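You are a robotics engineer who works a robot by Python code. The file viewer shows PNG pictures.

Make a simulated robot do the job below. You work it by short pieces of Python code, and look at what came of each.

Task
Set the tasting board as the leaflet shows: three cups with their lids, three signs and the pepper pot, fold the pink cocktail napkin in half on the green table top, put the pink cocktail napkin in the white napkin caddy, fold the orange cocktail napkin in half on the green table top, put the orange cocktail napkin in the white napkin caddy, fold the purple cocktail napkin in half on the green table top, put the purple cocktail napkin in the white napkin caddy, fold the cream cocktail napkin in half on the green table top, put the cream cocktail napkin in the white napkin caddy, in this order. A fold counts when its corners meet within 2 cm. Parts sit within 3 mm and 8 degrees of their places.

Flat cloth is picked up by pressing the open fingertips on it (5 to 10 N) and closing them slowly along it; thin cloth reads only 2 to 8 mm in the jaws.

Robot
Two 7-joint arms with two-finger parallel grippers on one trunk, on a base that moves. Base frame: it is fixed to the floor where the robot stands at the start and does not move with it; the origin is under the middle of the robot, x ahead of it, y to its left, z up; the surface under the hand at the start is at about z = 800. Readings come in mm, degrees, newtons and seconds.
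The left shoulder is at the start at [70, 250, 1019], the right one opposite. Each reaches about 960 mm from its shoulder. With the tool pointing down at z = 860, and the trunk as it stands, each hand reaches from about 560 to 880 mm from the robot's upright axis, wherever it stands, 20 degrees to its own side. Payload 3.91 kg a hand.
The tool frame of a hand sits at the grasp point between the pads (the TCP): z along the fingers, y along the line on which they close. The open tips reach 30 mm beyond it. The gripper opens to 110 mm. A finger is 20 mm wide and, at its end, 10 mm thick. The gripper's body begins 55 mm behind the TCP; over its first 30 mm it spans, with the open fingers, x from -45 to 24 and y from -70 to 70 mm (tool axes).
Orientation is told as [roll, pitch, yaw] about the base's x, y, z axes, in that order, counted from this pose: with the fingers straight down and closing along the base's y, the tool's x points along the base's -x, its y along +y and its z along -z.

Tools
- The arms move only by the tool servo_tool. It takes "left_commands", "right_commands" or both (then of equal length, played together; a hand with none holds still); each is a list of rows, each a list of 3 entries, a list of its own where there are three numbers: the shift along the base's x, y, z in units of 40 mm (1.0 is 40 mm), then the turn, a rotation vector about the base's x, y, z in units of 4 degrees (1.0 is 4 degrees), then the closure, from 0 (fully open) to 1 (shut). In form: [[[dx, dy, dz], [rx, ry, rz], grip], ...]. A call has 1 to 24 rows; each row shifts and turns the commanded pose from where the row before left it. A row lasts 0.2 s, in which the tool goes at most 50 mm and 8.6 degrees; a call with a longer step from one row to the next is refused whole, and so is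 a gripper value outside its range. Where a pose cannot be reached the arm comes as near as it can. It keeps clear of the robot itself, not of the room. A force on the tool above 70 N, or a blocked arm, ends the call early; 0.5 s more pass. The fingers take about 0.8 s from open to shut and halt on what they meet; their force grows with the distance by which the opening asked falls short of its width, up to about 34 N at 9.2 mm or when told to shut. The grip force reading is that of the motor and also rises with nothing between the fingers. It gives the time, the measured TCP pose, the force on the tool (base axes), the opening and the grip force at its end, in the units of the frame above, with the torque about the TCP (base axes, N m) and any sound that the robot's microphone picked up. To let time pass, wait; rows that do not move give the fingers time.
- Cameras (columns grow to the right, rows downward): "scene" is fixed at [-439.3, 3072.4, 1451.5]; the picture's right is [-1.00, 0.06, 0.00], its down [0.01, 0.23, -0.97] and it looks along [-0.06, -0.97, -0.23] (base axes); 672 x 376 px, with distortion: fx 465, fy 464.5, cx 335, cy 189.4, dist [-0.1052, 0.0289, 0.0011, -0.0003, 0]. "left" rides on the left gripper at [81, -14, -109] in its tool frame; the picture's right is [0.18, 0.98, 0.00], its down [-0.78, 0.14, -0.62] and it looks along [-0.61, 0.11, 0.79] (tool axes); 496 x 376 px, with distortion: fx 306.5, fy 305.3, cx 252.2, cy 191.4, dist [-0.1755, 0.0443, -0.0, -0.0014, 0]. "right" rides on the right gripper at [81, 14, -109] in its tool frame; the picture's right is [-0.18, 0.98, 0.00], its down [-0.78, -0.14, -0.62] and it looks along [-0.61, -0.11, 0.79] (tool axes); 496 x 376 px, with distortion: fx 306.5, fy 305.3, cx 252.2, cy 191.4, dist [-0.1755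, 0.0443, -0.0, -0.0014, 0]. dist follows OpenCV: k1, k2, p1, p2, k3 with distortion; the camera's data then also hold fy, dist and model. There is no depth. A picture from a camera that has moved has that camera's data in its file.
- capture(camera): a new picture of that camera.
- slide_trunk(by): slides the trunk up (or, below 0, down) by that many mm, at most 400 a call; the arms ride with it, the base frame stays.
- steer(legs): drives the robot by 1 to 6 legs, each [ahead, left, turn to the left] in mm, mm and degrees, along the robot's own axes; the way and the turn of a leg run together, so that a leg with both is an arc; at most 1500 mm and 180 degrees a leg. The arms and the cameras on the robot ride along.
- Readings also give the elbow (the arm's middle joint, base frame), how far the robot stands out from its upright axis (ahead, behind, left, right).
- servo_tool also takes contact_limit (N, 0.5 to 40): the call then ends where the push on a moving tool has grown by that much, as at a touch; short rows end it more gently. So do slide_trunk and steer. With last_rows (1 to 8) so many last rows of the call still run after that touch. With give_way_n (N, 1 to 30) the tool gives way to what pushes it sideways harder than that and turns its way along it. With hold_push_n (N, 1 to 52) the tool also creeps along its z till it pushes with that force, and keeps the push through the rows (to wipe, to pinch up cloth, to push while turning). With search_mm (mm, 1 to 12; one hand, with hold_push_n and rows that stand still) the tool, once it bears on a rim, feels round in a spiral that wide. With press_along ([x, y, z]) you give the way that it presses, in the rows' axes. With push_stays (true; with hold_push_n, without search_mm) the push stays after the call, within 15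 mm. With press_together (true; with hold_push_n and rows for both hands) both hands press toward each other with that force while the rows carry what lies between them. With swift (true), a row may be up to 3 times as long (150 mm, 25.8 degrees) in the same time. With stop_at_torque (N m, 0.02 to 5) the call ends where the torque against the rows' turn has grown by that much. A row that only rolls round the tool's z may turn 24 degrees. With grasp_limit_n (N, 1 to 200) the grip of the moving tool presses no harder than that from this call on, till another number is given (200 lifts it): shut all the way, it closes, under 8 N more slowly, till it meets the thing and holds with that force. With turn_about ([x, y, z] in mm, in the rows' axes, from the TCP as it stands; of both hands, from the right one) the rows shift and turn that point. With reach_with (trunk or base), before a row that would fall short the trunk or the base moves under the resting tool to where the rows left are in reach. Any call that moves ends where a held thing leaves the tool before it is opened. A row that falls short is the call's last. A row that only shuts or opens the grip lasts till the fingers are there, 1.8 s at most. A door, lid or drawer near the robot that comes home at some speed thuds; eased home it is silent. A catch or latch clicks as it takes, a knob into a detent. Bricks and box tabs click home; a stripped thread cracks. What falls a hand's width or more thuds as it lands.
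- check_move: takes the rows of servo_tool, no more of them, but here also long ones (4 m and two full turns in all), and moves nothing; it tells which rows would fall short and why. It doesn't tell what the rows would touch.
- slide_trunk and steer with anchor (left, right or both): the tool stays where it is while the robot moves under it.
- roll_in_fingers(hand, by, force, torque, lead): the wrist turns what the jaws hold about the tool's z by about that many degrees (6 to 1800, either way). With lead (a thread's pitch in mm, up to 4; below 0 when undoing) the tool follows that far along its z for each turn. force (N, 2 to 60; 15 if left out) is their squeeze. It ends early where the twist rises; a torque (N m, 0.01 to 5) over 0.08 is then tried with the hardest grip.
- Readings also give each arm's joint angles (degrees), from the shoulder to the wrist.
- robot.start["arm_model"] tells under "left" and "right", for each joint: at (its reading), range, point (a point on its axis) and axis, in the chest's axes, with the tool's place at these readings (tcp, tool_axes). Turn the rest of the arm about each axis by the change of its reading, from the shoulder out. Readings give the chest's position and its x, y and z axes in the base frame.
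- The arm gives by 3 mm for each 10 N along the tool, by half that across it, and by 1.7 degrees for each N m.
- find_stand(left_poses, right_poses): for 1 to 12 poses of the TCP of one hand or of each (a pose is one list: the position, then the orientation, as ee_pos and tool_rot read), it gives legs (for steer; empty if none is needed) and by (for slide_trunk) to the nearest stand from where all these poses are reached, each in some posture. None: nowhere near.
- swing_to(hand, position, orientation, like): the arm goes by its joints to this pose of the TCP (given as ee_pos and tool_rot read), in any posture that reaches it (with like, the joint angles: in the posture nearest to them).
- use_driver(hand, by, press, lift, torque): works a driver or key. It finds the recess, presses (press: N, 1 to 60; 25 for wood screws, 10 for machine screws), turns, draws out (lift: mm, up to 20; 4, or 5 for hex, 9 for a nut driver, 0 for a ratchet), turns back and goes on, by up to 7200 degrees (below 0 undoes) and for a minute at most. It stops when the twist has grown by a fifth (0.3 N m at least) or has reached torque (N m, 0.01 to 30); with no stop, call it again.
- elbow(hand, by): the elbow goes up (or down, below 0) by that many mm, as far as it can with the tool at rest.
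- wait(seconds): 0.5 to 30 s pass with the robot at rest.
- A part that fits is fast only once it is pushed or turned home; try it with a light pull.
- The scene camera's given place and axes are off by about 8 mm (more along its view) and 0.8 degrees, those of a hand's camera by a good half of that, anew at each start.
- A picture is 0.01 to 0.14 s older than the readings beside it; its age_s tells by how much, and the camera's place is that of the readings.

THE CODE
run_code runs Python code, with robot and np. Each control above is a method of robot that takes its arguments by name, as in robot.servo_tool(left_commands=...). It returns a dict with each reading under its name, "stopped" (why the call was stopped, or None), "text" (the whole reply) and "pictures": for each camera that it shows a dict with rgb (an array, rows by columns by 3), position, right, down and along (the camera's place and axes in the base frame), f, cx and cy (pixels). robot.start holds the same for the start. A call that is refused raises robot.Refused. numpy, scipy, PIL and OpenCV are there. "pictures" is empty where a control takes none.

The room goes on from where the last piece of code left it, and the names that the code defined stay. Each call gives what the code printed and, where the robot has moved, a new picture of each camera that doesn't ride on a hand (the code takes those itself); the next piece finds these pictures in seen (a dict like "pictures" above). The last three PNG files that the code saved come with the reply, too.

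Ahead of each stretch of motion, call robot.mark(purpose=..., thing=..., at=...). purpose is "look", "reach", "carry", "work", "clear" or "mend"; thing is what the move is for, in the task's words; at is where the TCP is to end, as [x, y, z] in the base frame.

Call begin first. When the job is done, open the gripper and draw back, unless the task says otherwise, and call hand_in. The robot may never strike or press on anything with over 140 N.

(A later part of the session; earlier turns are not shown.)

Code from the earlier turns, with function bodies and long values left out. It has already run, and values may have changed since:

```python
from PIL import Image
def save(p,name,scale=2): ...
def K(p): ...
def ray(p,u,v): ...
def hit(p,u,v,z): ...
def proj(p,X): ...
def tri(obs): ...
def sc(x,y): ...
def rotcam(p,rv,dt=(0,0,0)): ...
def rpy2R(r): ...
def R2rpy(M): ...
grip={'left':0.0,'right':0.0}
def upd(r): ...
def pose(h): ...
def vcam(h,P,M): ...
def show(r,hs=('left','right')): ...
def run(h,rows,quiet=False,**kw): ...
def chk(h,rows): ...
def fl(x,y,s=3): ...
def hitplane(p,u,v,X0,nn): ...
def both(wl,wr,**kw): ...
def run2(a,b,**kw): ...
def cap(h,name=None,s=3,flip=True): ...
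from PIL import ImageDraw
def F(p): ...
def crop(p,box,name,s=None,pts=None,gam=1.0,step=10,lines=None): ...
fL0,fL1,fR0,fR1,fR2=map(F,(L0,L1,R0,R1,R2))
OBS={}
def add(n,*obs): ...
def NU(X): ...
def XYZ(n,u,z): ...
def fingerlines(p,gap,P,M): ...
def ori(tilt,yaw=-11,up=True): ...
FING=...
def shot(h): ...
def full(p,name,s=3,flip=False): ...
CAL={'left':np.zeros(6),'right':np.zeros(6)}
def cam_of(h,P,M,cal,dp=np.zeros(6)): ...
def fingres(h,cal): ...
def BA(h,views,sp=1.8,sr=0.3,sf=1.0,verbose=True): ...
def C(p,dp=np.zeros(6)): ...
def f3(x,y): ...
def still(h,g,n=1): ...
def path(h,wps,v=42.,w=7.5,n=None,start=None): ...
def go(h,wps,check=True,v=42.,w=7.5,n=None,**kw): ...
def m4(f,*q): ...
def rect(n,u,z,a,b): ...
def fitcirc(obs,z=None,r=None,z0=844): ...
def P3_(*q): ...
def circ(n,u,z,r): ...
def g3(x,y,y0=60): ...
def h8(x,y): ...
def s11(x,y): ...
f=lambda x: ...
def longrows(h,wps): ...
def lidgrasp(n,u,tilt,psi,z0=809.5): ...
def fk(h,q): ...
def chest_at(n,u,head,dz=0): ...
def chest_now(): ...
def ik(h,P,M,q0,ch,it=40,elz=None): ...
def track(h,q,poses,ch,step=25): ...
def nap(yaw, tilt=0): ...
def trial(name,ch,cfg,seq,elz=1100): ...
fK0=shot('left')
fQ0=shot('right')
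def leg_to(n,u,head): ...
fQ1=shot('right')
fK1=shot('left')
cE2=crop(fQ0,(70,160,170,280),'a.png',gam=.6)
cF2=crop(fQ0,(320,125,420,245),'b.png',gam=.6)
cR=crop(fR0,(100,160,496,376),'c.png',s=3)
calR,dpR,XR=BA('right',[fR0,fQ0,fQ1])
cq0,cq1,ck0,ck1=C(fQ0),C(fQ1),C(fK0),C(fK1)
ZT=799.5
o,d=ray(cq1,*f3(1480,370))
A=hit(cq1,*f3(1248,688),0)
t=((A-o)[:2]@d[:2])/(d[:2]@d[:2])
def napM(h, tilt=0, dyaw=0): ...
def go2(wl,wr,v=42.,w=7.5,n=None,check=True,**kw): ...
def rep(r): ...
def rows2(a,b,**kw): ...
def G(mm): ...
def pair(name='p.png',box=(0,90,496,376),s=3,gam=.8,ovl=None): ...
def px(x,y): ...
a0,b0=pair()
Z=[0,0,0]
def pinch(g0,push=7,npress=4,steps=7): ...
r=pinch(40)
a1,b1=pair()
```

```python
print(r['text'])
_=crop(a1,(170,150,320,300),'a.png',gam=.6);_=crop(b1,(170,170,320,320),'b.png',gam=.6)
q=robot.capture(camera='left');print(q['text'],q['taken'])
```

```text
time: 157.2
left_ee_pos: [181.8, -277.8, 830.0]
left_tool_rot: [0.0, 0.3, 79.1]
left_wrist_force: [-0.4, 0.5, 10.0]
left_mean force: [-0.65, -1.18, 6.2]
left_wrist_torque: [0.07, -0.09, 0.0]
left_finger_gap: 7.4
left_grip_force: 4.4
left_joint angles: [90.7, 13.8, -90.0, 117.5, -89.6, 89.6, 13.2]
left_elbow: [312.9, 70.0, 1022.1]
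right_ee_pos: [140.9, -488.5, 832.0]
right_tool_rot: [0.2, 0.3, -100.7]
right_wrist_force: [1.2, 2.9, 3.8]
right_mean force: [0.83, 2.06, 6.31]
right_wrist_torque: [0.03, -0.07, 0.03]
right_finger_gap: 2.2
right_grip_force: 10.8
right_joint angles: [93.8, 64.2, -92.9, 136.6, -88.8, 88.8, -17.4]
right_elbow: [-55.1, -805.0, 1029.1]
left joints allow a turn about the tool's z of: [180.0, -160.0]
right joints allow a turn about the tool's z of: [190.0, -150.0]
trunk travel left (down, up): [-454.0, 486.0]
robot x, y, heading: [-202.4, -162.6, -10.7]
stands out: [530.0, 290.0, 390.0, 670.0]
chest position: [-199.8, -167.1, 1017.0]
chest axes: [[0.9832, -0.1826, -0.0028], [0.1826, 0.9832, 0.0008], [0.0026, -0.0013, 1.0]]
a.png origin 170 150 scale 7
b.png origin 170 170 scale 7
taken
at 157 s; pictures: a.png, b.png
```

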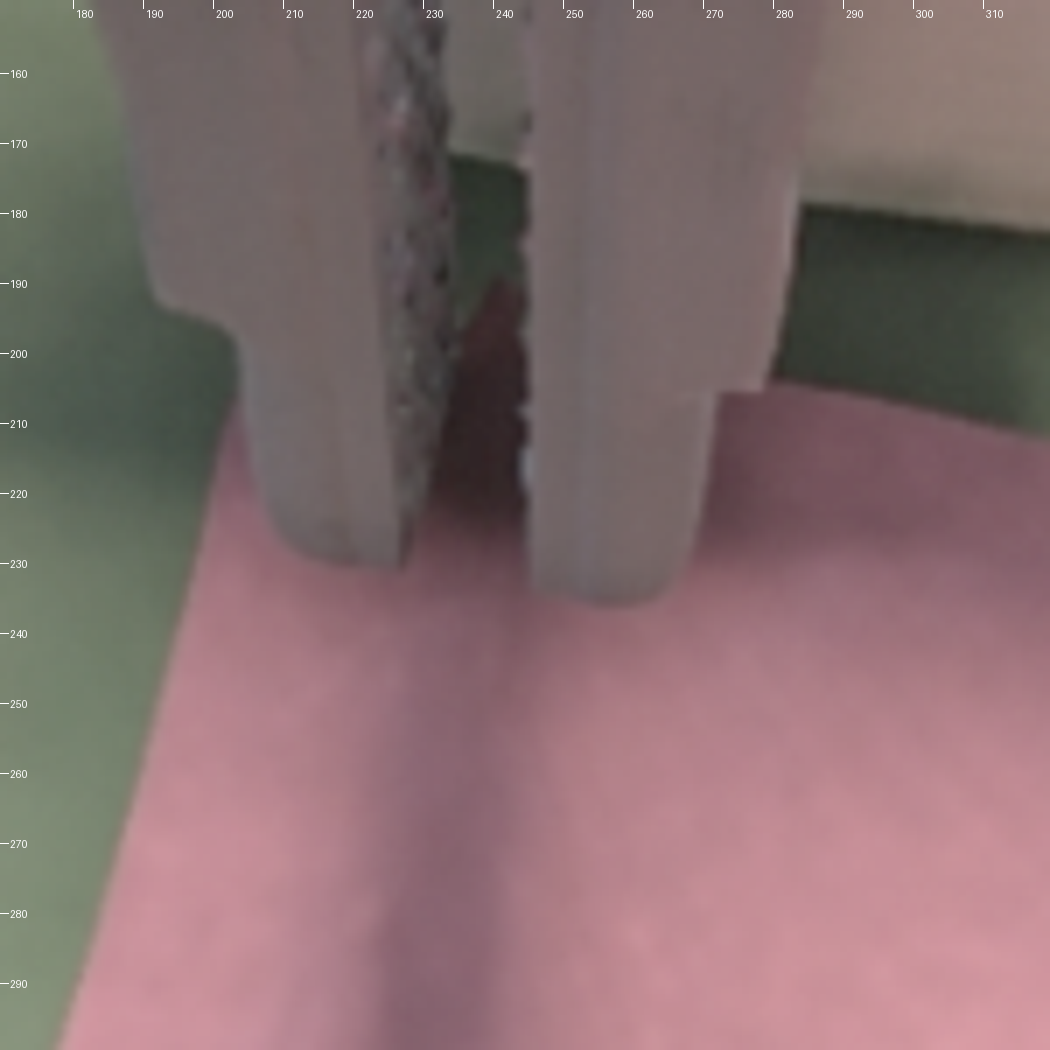

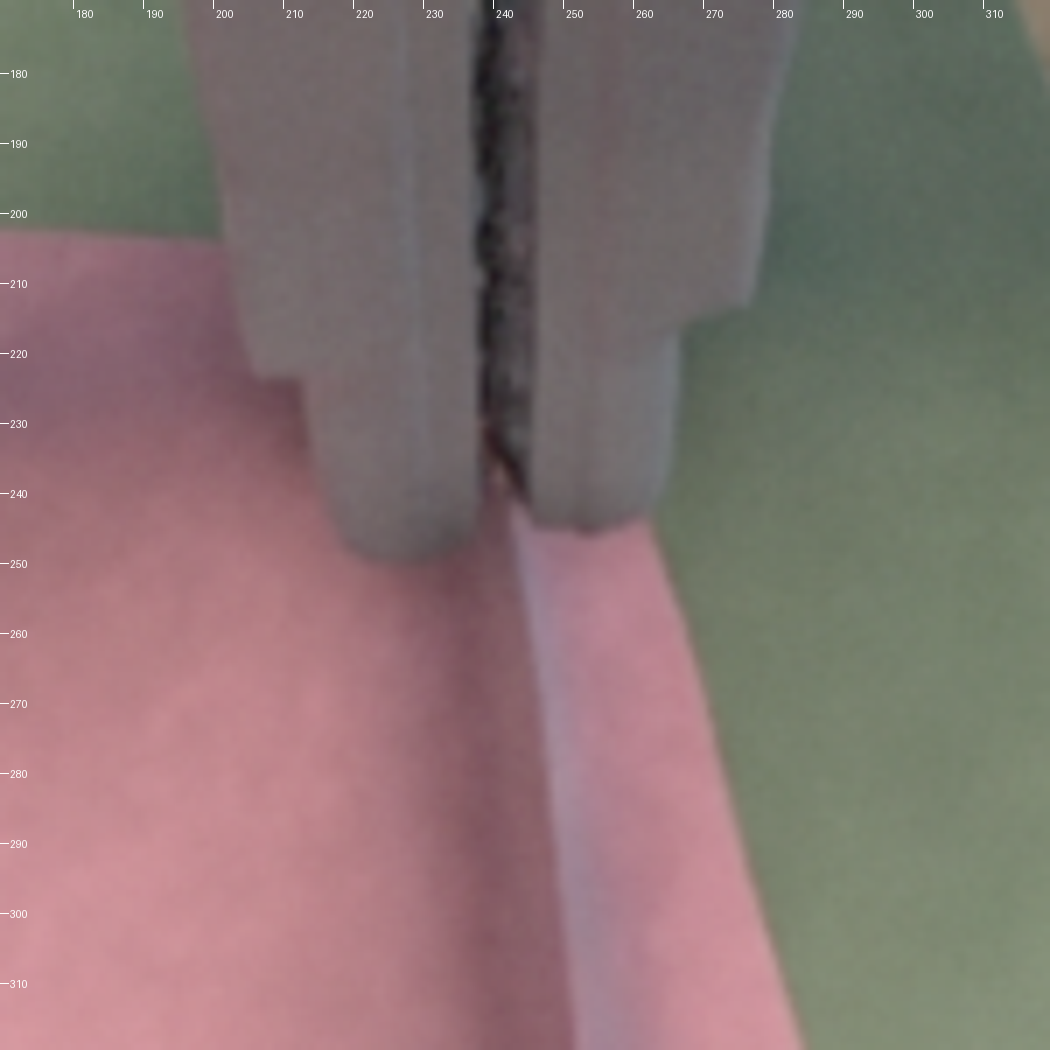

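```python
r=rows2([[Z,Z,1.0]]*2,[[Z,Z,1.0]]*2)
a1,b1=pair()
```

```text
t 157.7 stopped None
  left [ 231.5 -238.   830. ] [0.0, 0.2, 79.1] F [-0.3 -0.6  8.5] gap 7.4 gf 3.5 elb [ 294.  128. 1022.] J [ 91.  14. -90. 117. -90.  90.  13.]
  right [ 231.5 -452.6  832. ] [0.2, 0.3, -100.7] F [0.7 3.  5.2] gap 2.2 gf 11.4 elb [ 100. -801. 1029.] J [ 94.  64. -93. 137. -89.  89. -17.]
at 158 s; pictures: scene, l.png, r.png
```

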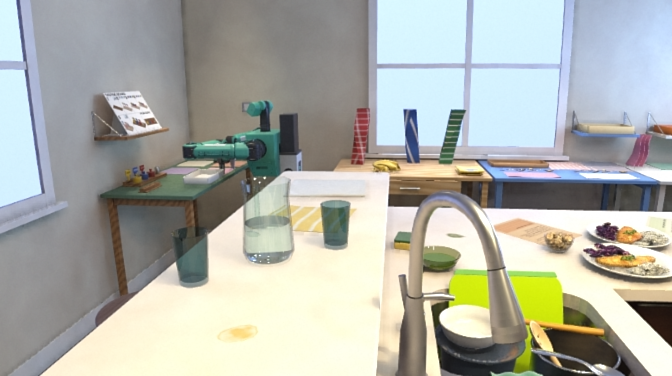

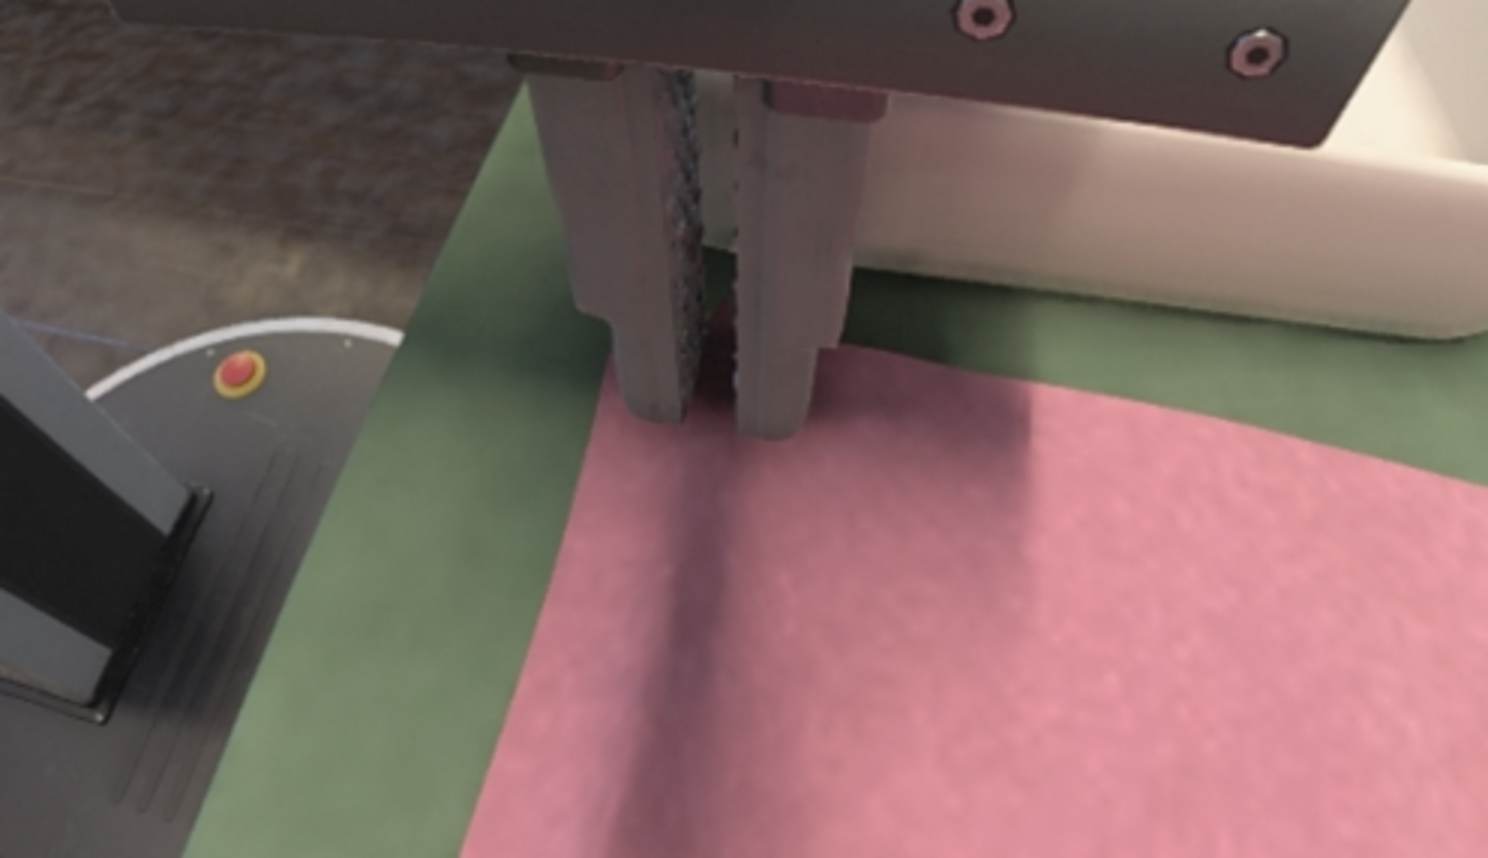

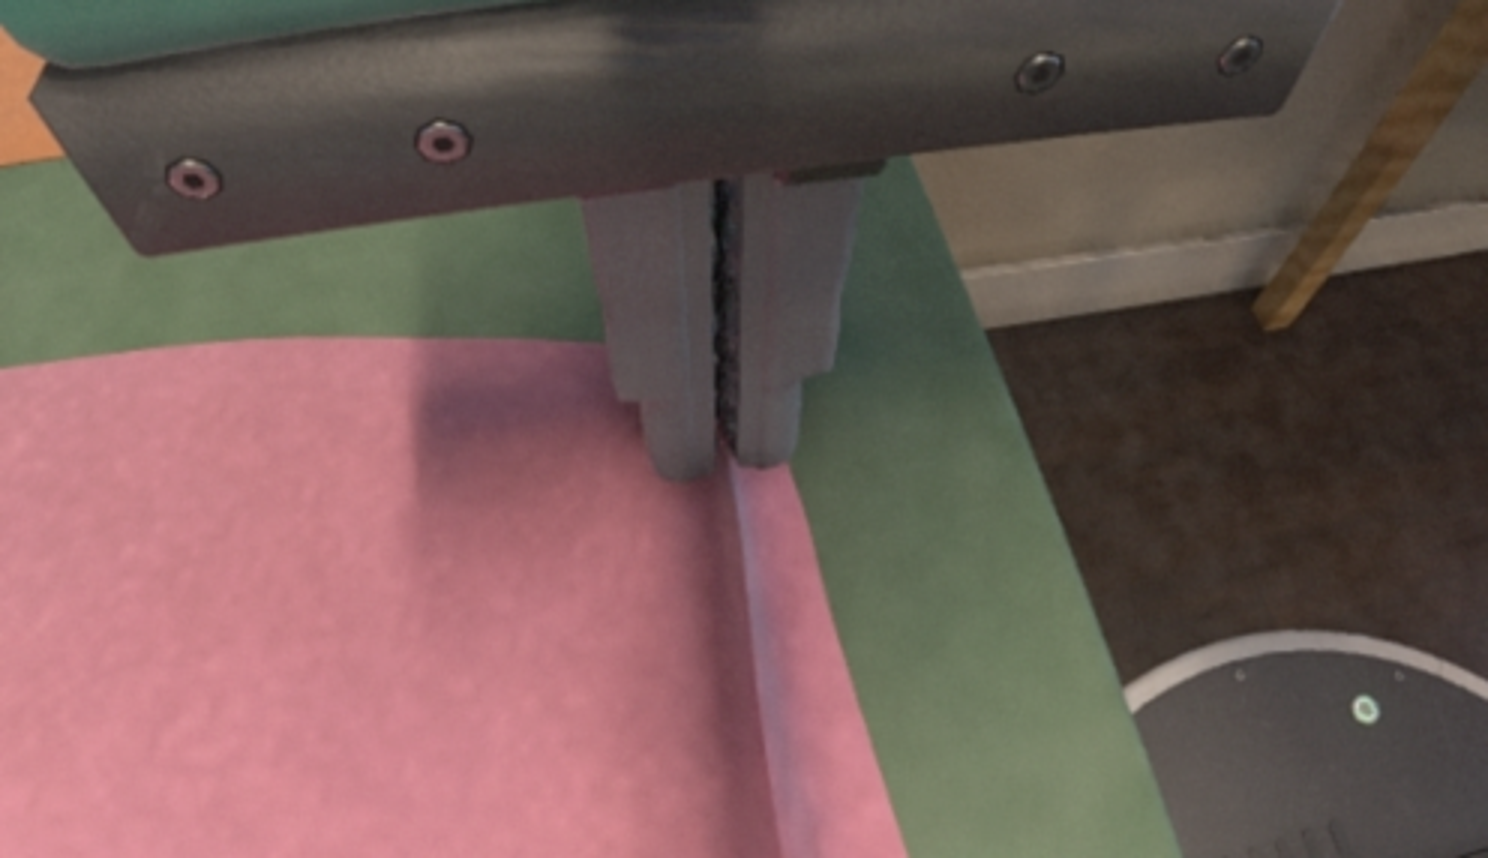

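```python
r=go2([(XYZ(233,-238,850),None,1.0),(XYZ(243,-238,875),)],[(XYZ(233,-453,852),None,1.0),(XYZ(243,-453,877),)],v=14)
a2,b2=pair()
```

```text
t 159.8 stopped None
  left [ 243.4 -237.3  871.3] [0.1, 0.1, 79.1] F [-0.4 -0.8 -0.5] gap 1.9 gf 30.4 elb [ 292.  131. 1045.] J [ 94.  14. -86. 116. -85.  92.  11.]
  right [ 242.9 -453.   874.7] [0.1, -0.1, -100.8] F [0.2 0.6 0.5] gap 2.2 gf 11.0 elb [ 106. -796. 1044.] J [ 98.  63. -89. 134. -82.  93. -18.]
at 160 s; pictures: scene, l.png, r.png
```

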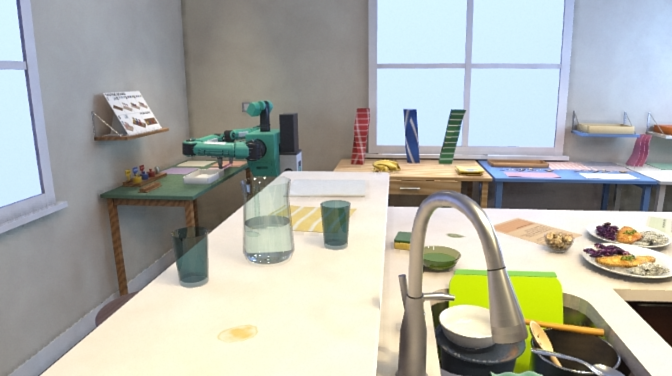

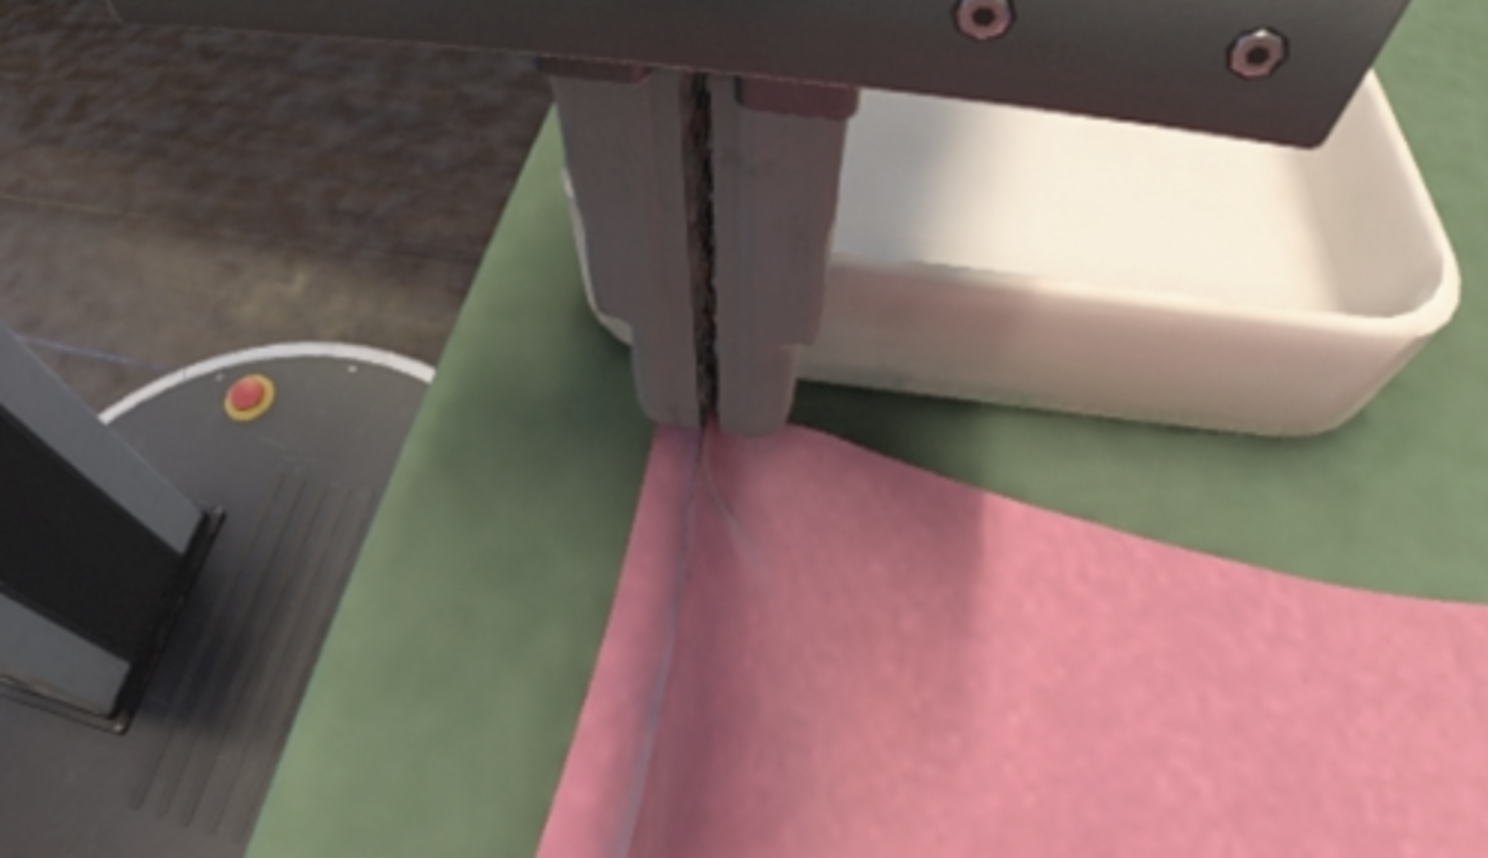

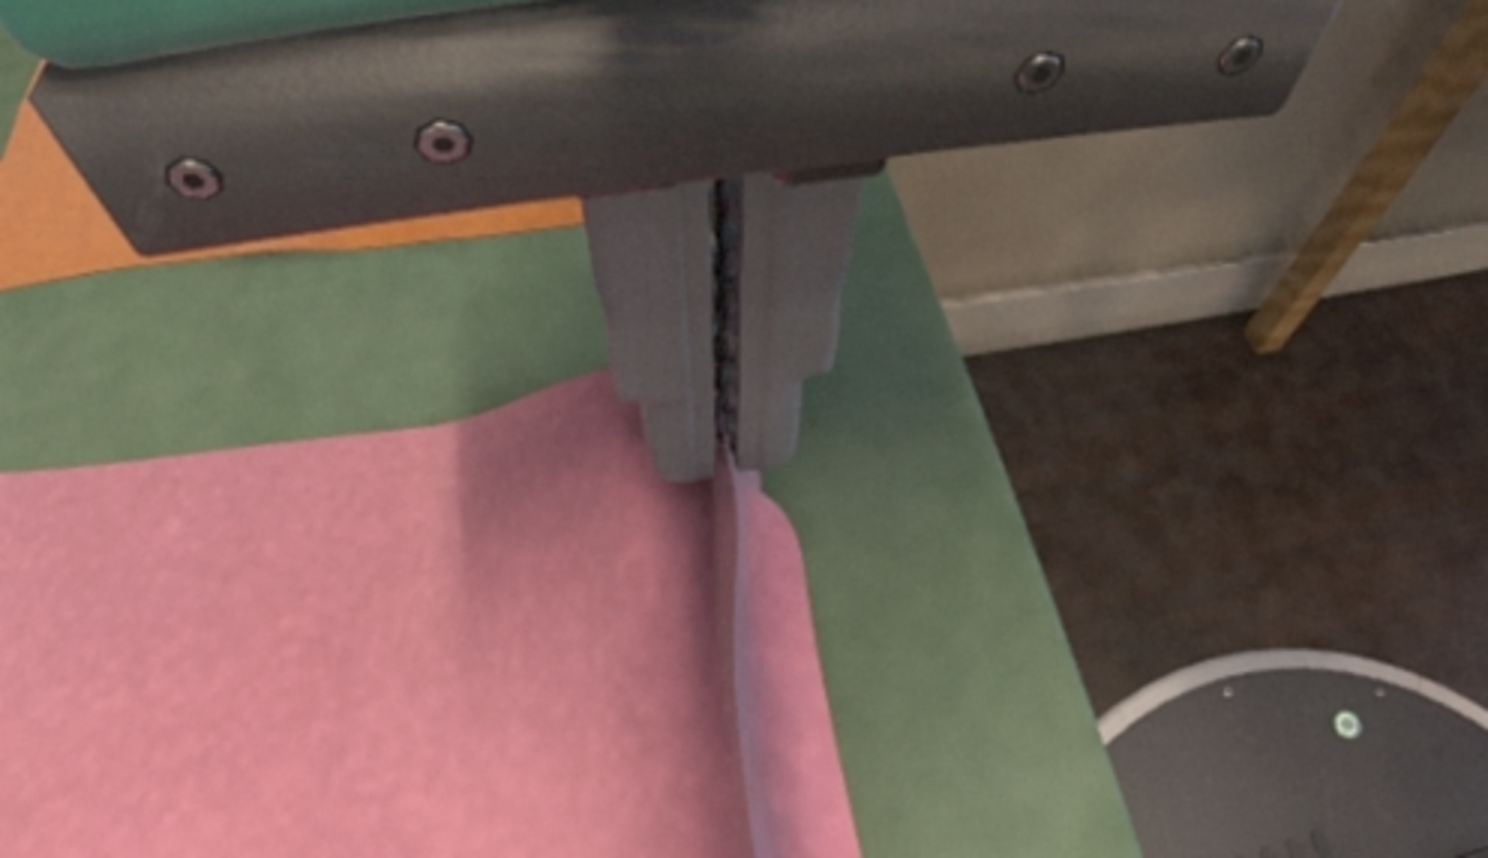

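```python
def tipwp(h,n,u,z,tilt=0,g=None,v=None,dyaw=0):
    M=napM(h,tilt,dyaw);return (XYZ(n,u,z)-30*M[:,2],M,g,v)
def tip(h):
    P,M=pose(h);return NU(P+30*M[:,2])
r=go2([tipwp('left',275,-239,872,-8,1.0),tipwp('left',330,-241,882,-20)],[tipwp('right',275,-455,874,-8,1.0),tipwp('right',330,-457,884,-20)],v=22)
print(tip('left'),tip('right'))
a3,b3=pair()
```

```text
t 161.8 stopped None
  left [ 339.4 -241.7  909. ] [20.0, 0.1, 79.0] F [-0.8 -0.8 -0.1] gap 1.9 gf 31.1 elb [ 296.  112. 1035.] J [ 92.  11. -82.  88. -69. 102. -10.]
  right [ 340.2 -457.5  912.4] [-19.9, -0.1, -101.2] F [-0.2  1.   0.3] gap 2.2 gf 11.1 elb [ 172. -746. 1058.] J [ 98.  51. -90. 105. -66. 106. -32.]
[ 329.2 -241.7  880.8] [ 330.  -457.5  884.2]
at 162 s; pictures: scene, l.png, r.png
```

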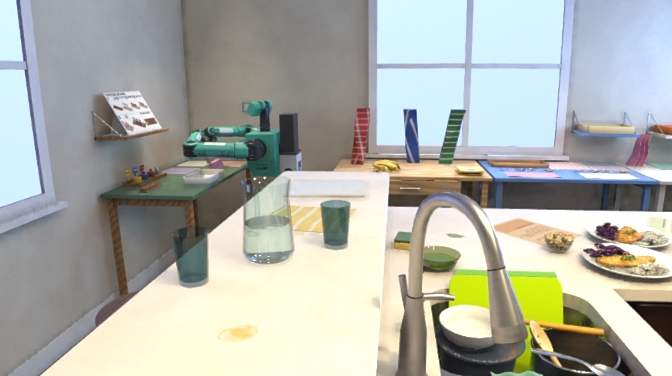

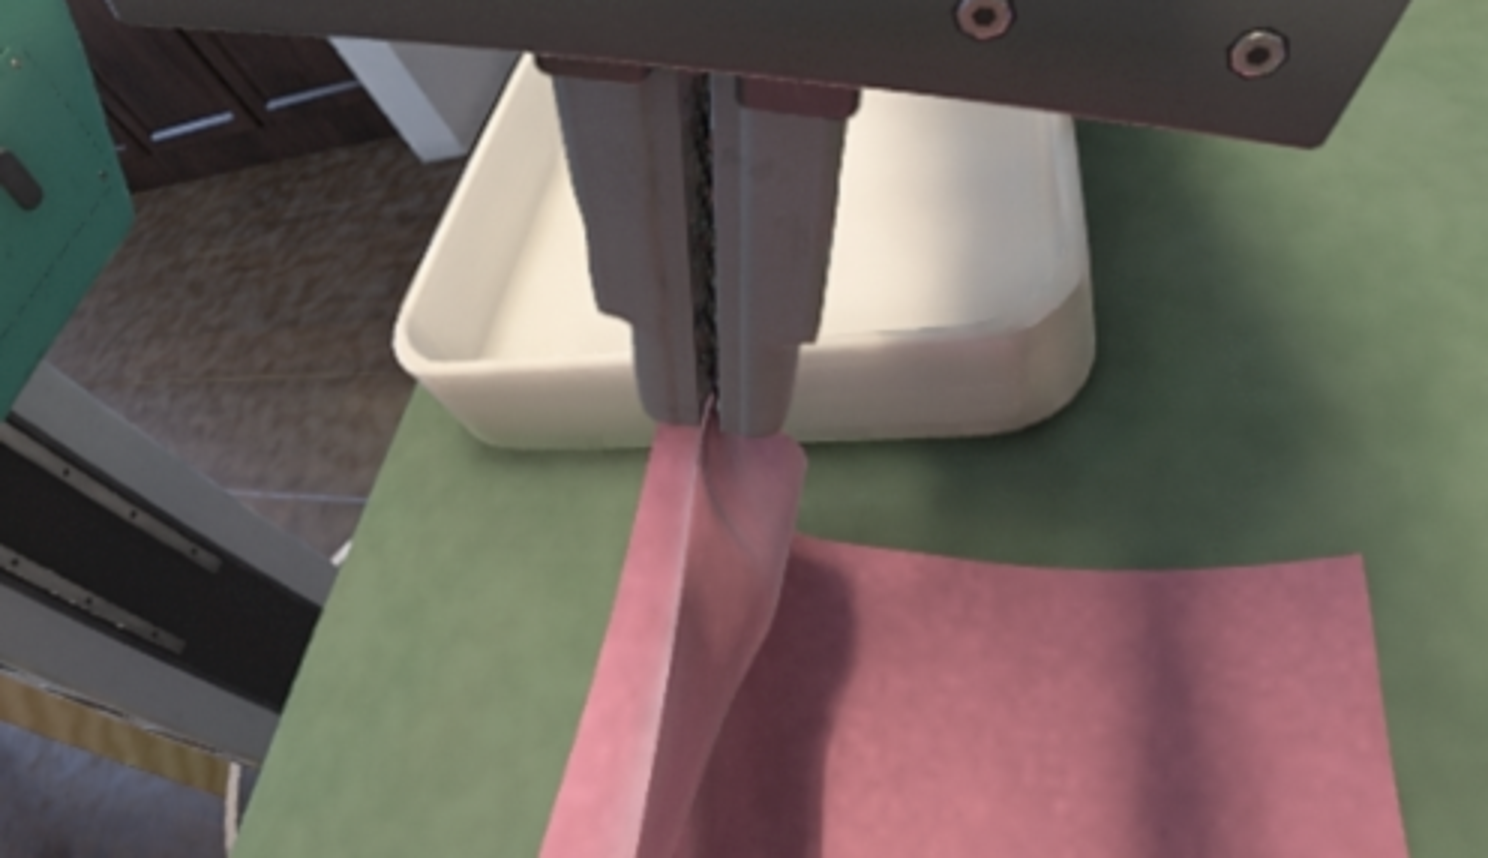

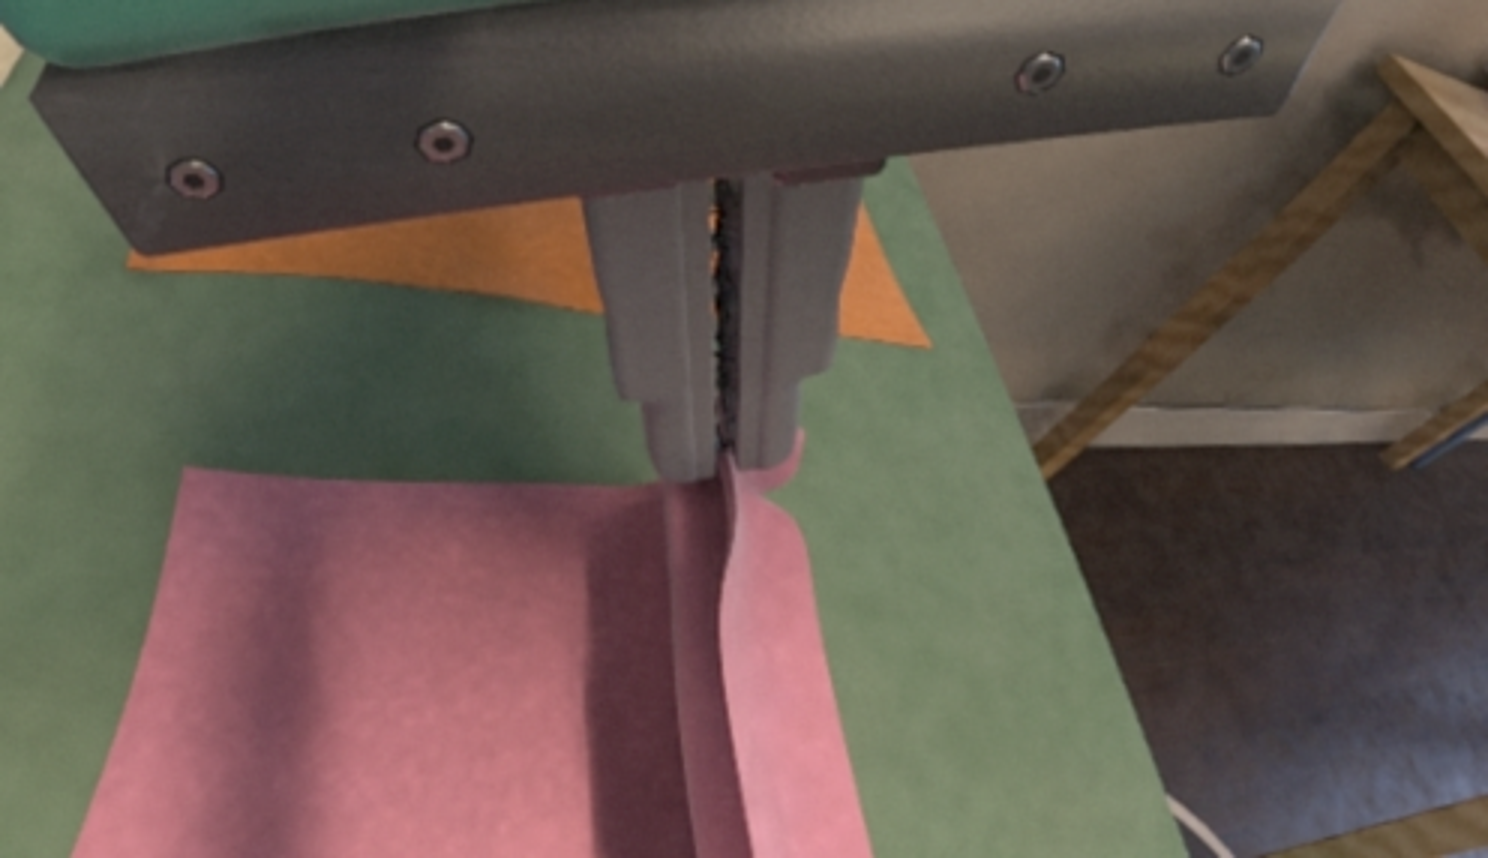

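```python
ca,cb=C(a3),C(b3)
FL=NU(hit(ca,*px(1362,554),800.5));FR=NU(hit(cb,*px(184,466),802.5));print(FL,FR)
print('edge L',[NU(hit(ca,*px(*q),800.5)) for q in[(1380,690),(1405,850),(1120,570),(810,538)]])
print('edge R',[NU(hit(cb,*px(*q),802.5)) for q in[(150,630),(75,850),(450,483),(660,487)]])
print('orange corner',NU(hit(cb,*px(932,347),802)))
for h,c,q in(('left',ca,[(655,428),(540,850),(700,440),(635,850)]),('right',cb,[(803,430),(805,545),(868,850),(735,520),(750,850)])):
    P,M=pose(h);print(h,[(M.T@(hitplane(c,*px(*x),P+32*M[:,2],M[:,2])-P)).round() for x in q])
```

```text
[ 441.3 -240.2  800.5] [ 430.3 -490.   802.5]
edge L [array([ 439.8, -268.3,  800.5]), array([ 439.2, -296.5,  800.5]), array([ 391.8, -242.4,  800.5]), array([ 320.8, -234.7,  800.5])]
edge R [array([ 432.2, -450.3,  802.5]), array([ 440.5, -407.1,  802.5]), array([ 367.2, -487.6,  802.5]), array([ 312.4, -487. ,  802.5])]
orange corner [ 206.8 -539.7  802. ]
left [array([10.,  9., 32.]), array([76., 11., 32.]), array([11.,  2., 32.]), array([73., -2., 32.])]
right [array([  3., -15.,  32.]), array([ 24., -11.,  32.]), array([71., -9., 32.]), array([18., -0., 32.]), array([68.,  7., 32.])]
at 162 s; pictures: none, as the robot has not moved
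```

```python
print('left side edge at pinch',[NU(hit(C(a1),*px(*q),800.5)) for q in[(845,346),(1000,378),(1480,487),(605,370),(465,850)]],NU(a1['P']))
print('right side edge at pinch',[NU(hit(C(b1),*px(*q),802.5)) for q in[(605,344),(300,338),(10,370),(790,470),(905,850)]],NU(b1['P']))
print('before',[NU(hit(C(a0),*px(*q),800.5)) for q in[(830,362),(1030,395),(1480,485)]],[NU(hit(C(b0),*px(*q),802.5)) for q in[(605,373),(300,383),(10,415)]])
```

```text
left side edge at pinch [array([ 251.4, -228. ,  800.5]), array([ 278.3, -230.1,  800.5]), array([ 364.1, -239.6,  800.5]), array([ 211.7, -240. ,  800.5]), array([ 211.7, -316.2,  800.5])] [ 231.5 -238.   830. ]
right side edge at pinch [array([ 249.3, -472.3,  802.5]), array([ 308.4, -483.5,  802.5]), array([ 372.1, -485.6,  802.5]), array([ 220.9, -441.2,  802.5]), array([ 217.2, -380.3,  802.5])] [ 231.5 -452.6  832. ]
before [array([ 249. , -224.7,  800.5]), array([ 285.7, -225.8,  800.5]), array([ 372.1, -232.6,  800.5])] [array([ 249.4, -471.2,  802.5]), array([ 309.6, -478.8,  802.5]), array([ 373.9, -480.6,  802.5])]
at 162 s; pictures: none, as the robot has not moved
```

```python
r=go2([tipwp('left',385,-249,848,-24,1.0),tipwp('left',422,-252,814,-25,1.0,14)],[tipwp('right',380,-465,850,-24,1.0),tipwp('right',415,-468,816,-25,1.0,14)],v=20)
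print(tip('left'),tip('right'))
a4,b4=pair()
```

```text
t 164.1 stopped None
  left [ 434.7 -251.9  841.6] [25.0, 0.0, 79.0] F [-0.1 -0.5 -0.2] gap 1.9 gf 30.6 elb [ 301.   56. 1015.] J [ 89.   3. -89.  62. -69. 103. -29.]
  right [ 428.2 -468.4  843.2] [-25.4, 0.2, -101.0] F [-0.2  1.4  0.4] gap 2.2 gf 11.4 elb [ 218. -700. 1041.] J [ 95.  42. -97.  84. -69. 105. -46.]
[ 422.1 -251.9  814.4] [ 415.4 -468.3  816.1]
at 164 s; pictures: scene, l.png, r.png
```

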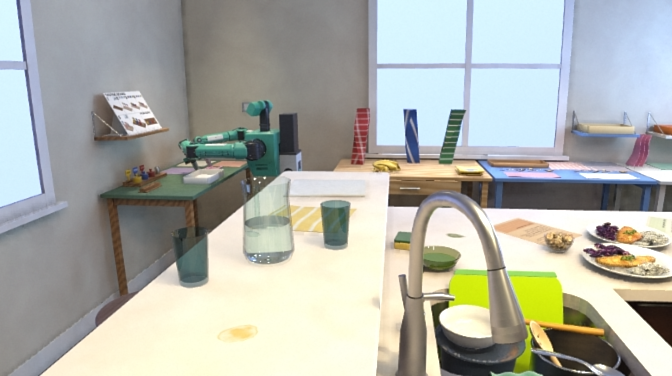

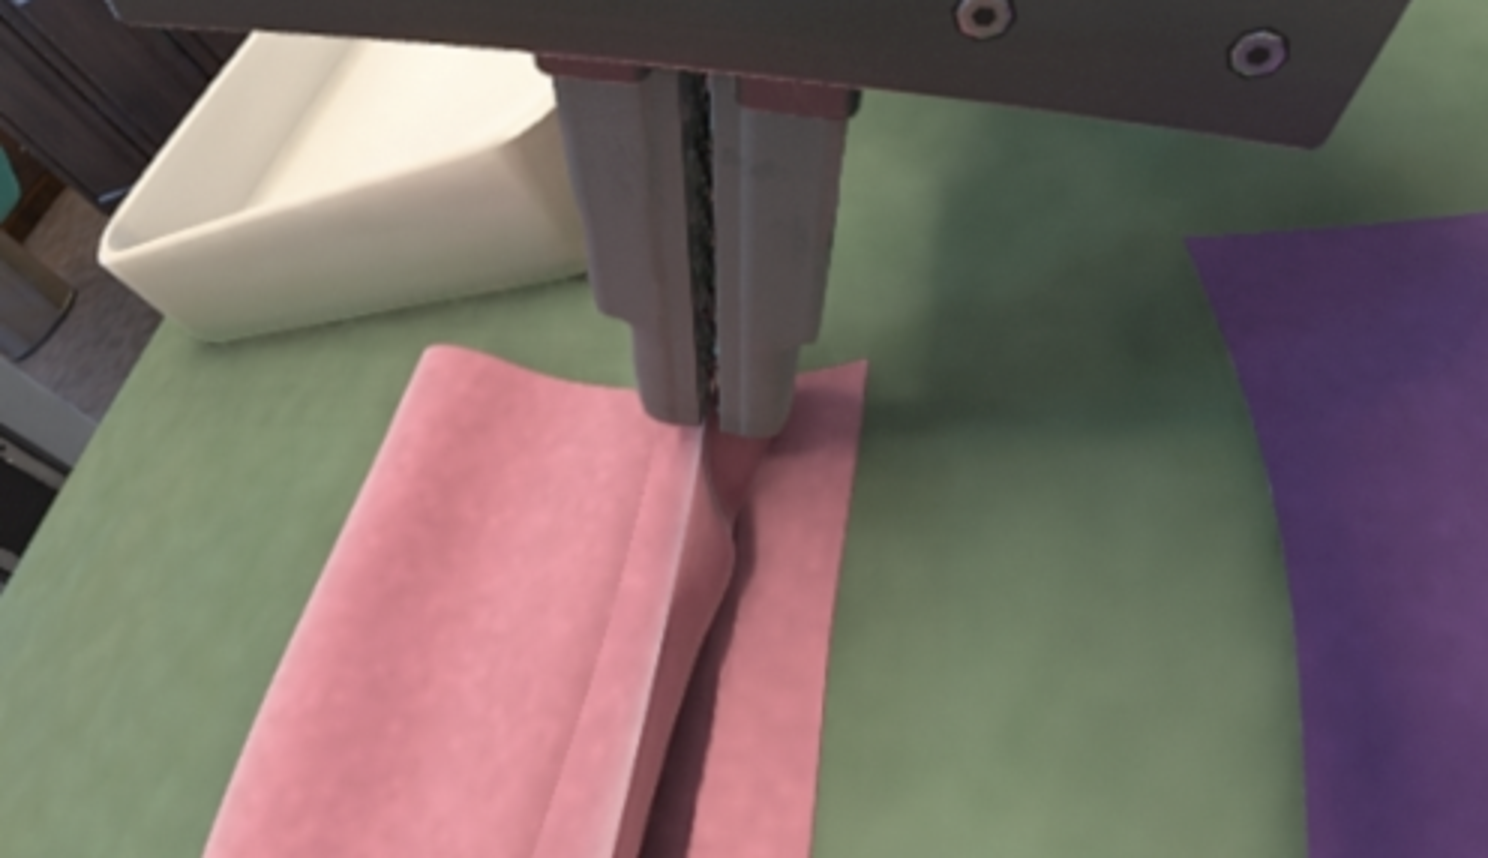

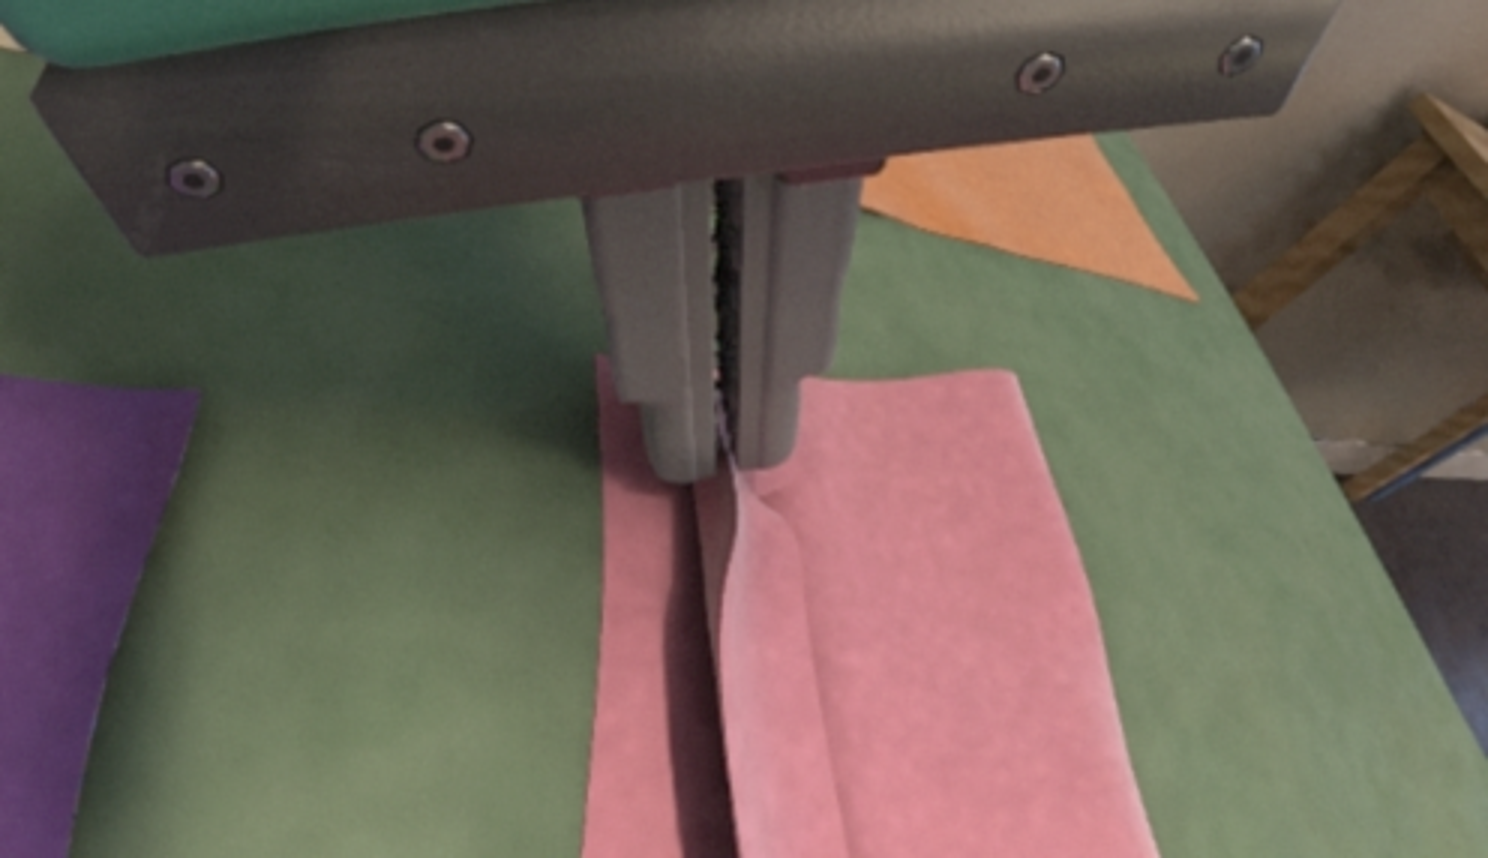

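```python
robot.mark(purpose='clear',thing='pink cocktail napkin',at=XYZ(425,-252,895).tolist())
r=rows2([[Z,Z,G(24)]],[[Z,Z,G(24)]])
a5,b5=shot('left'),shot('right')
r=go2([tipwp('left',428,-252,835,-22,G(30)),tipwp('left',425,-252,865,0,G(44))],[tipwp('right',421,-468,837,-22,G(30)),tipwp('right',418,-468,867,0,G(44))],v=18)
a6,b6=pair()
Image.fromarray(np.hstack([a5['rgb'][150:376,100:400],b5['rgb'][150:376,100:400]])).resize((1500,565),Image.BICUBIC).save('a.png')
```

```text
t 164.8 stopped None
  left [ 435.  -251.8  841.5] [25.1, 0.0, 79.1] F [-0.2 -0.1 -0.5] gap 23.7 gf 0.0 elb [ 301.   56. 1015.] J [ 89.   3. -89.  62. -69. 103. -29.]
  right [ 428.2 -468.1  842.6] [-25.5, 0.3, -101.0] F [-0.4  0.4  0.7] gap 24.1 gf 0.1 elb [ 218. -700. 1041.] J [ 94.  42. -97.  84. -69. 105. -46.]
t 166.7 stopped None
  left [ 425.1 -251.6  894.7] [-0.2, -0.2, 78.7] F [-0.4  0.2 -0.4] gap 42.9 gf 0.0 elb [ 295.   97. 1072.] J [ 98.   9. -90.  83. -83.  92. -17.]
  right [ 417.3 -467.9  897.2] [0.2, -0.2, -101.1] F [-0.3  0.3 -0.2] gap 45.1 gf 0.0 elb [ 171. -746. 1071.] J [102.  51. -95. 103. -82.  92. -38.]
at 167 s; pictures: scene, l.png, r.png, a.png
```

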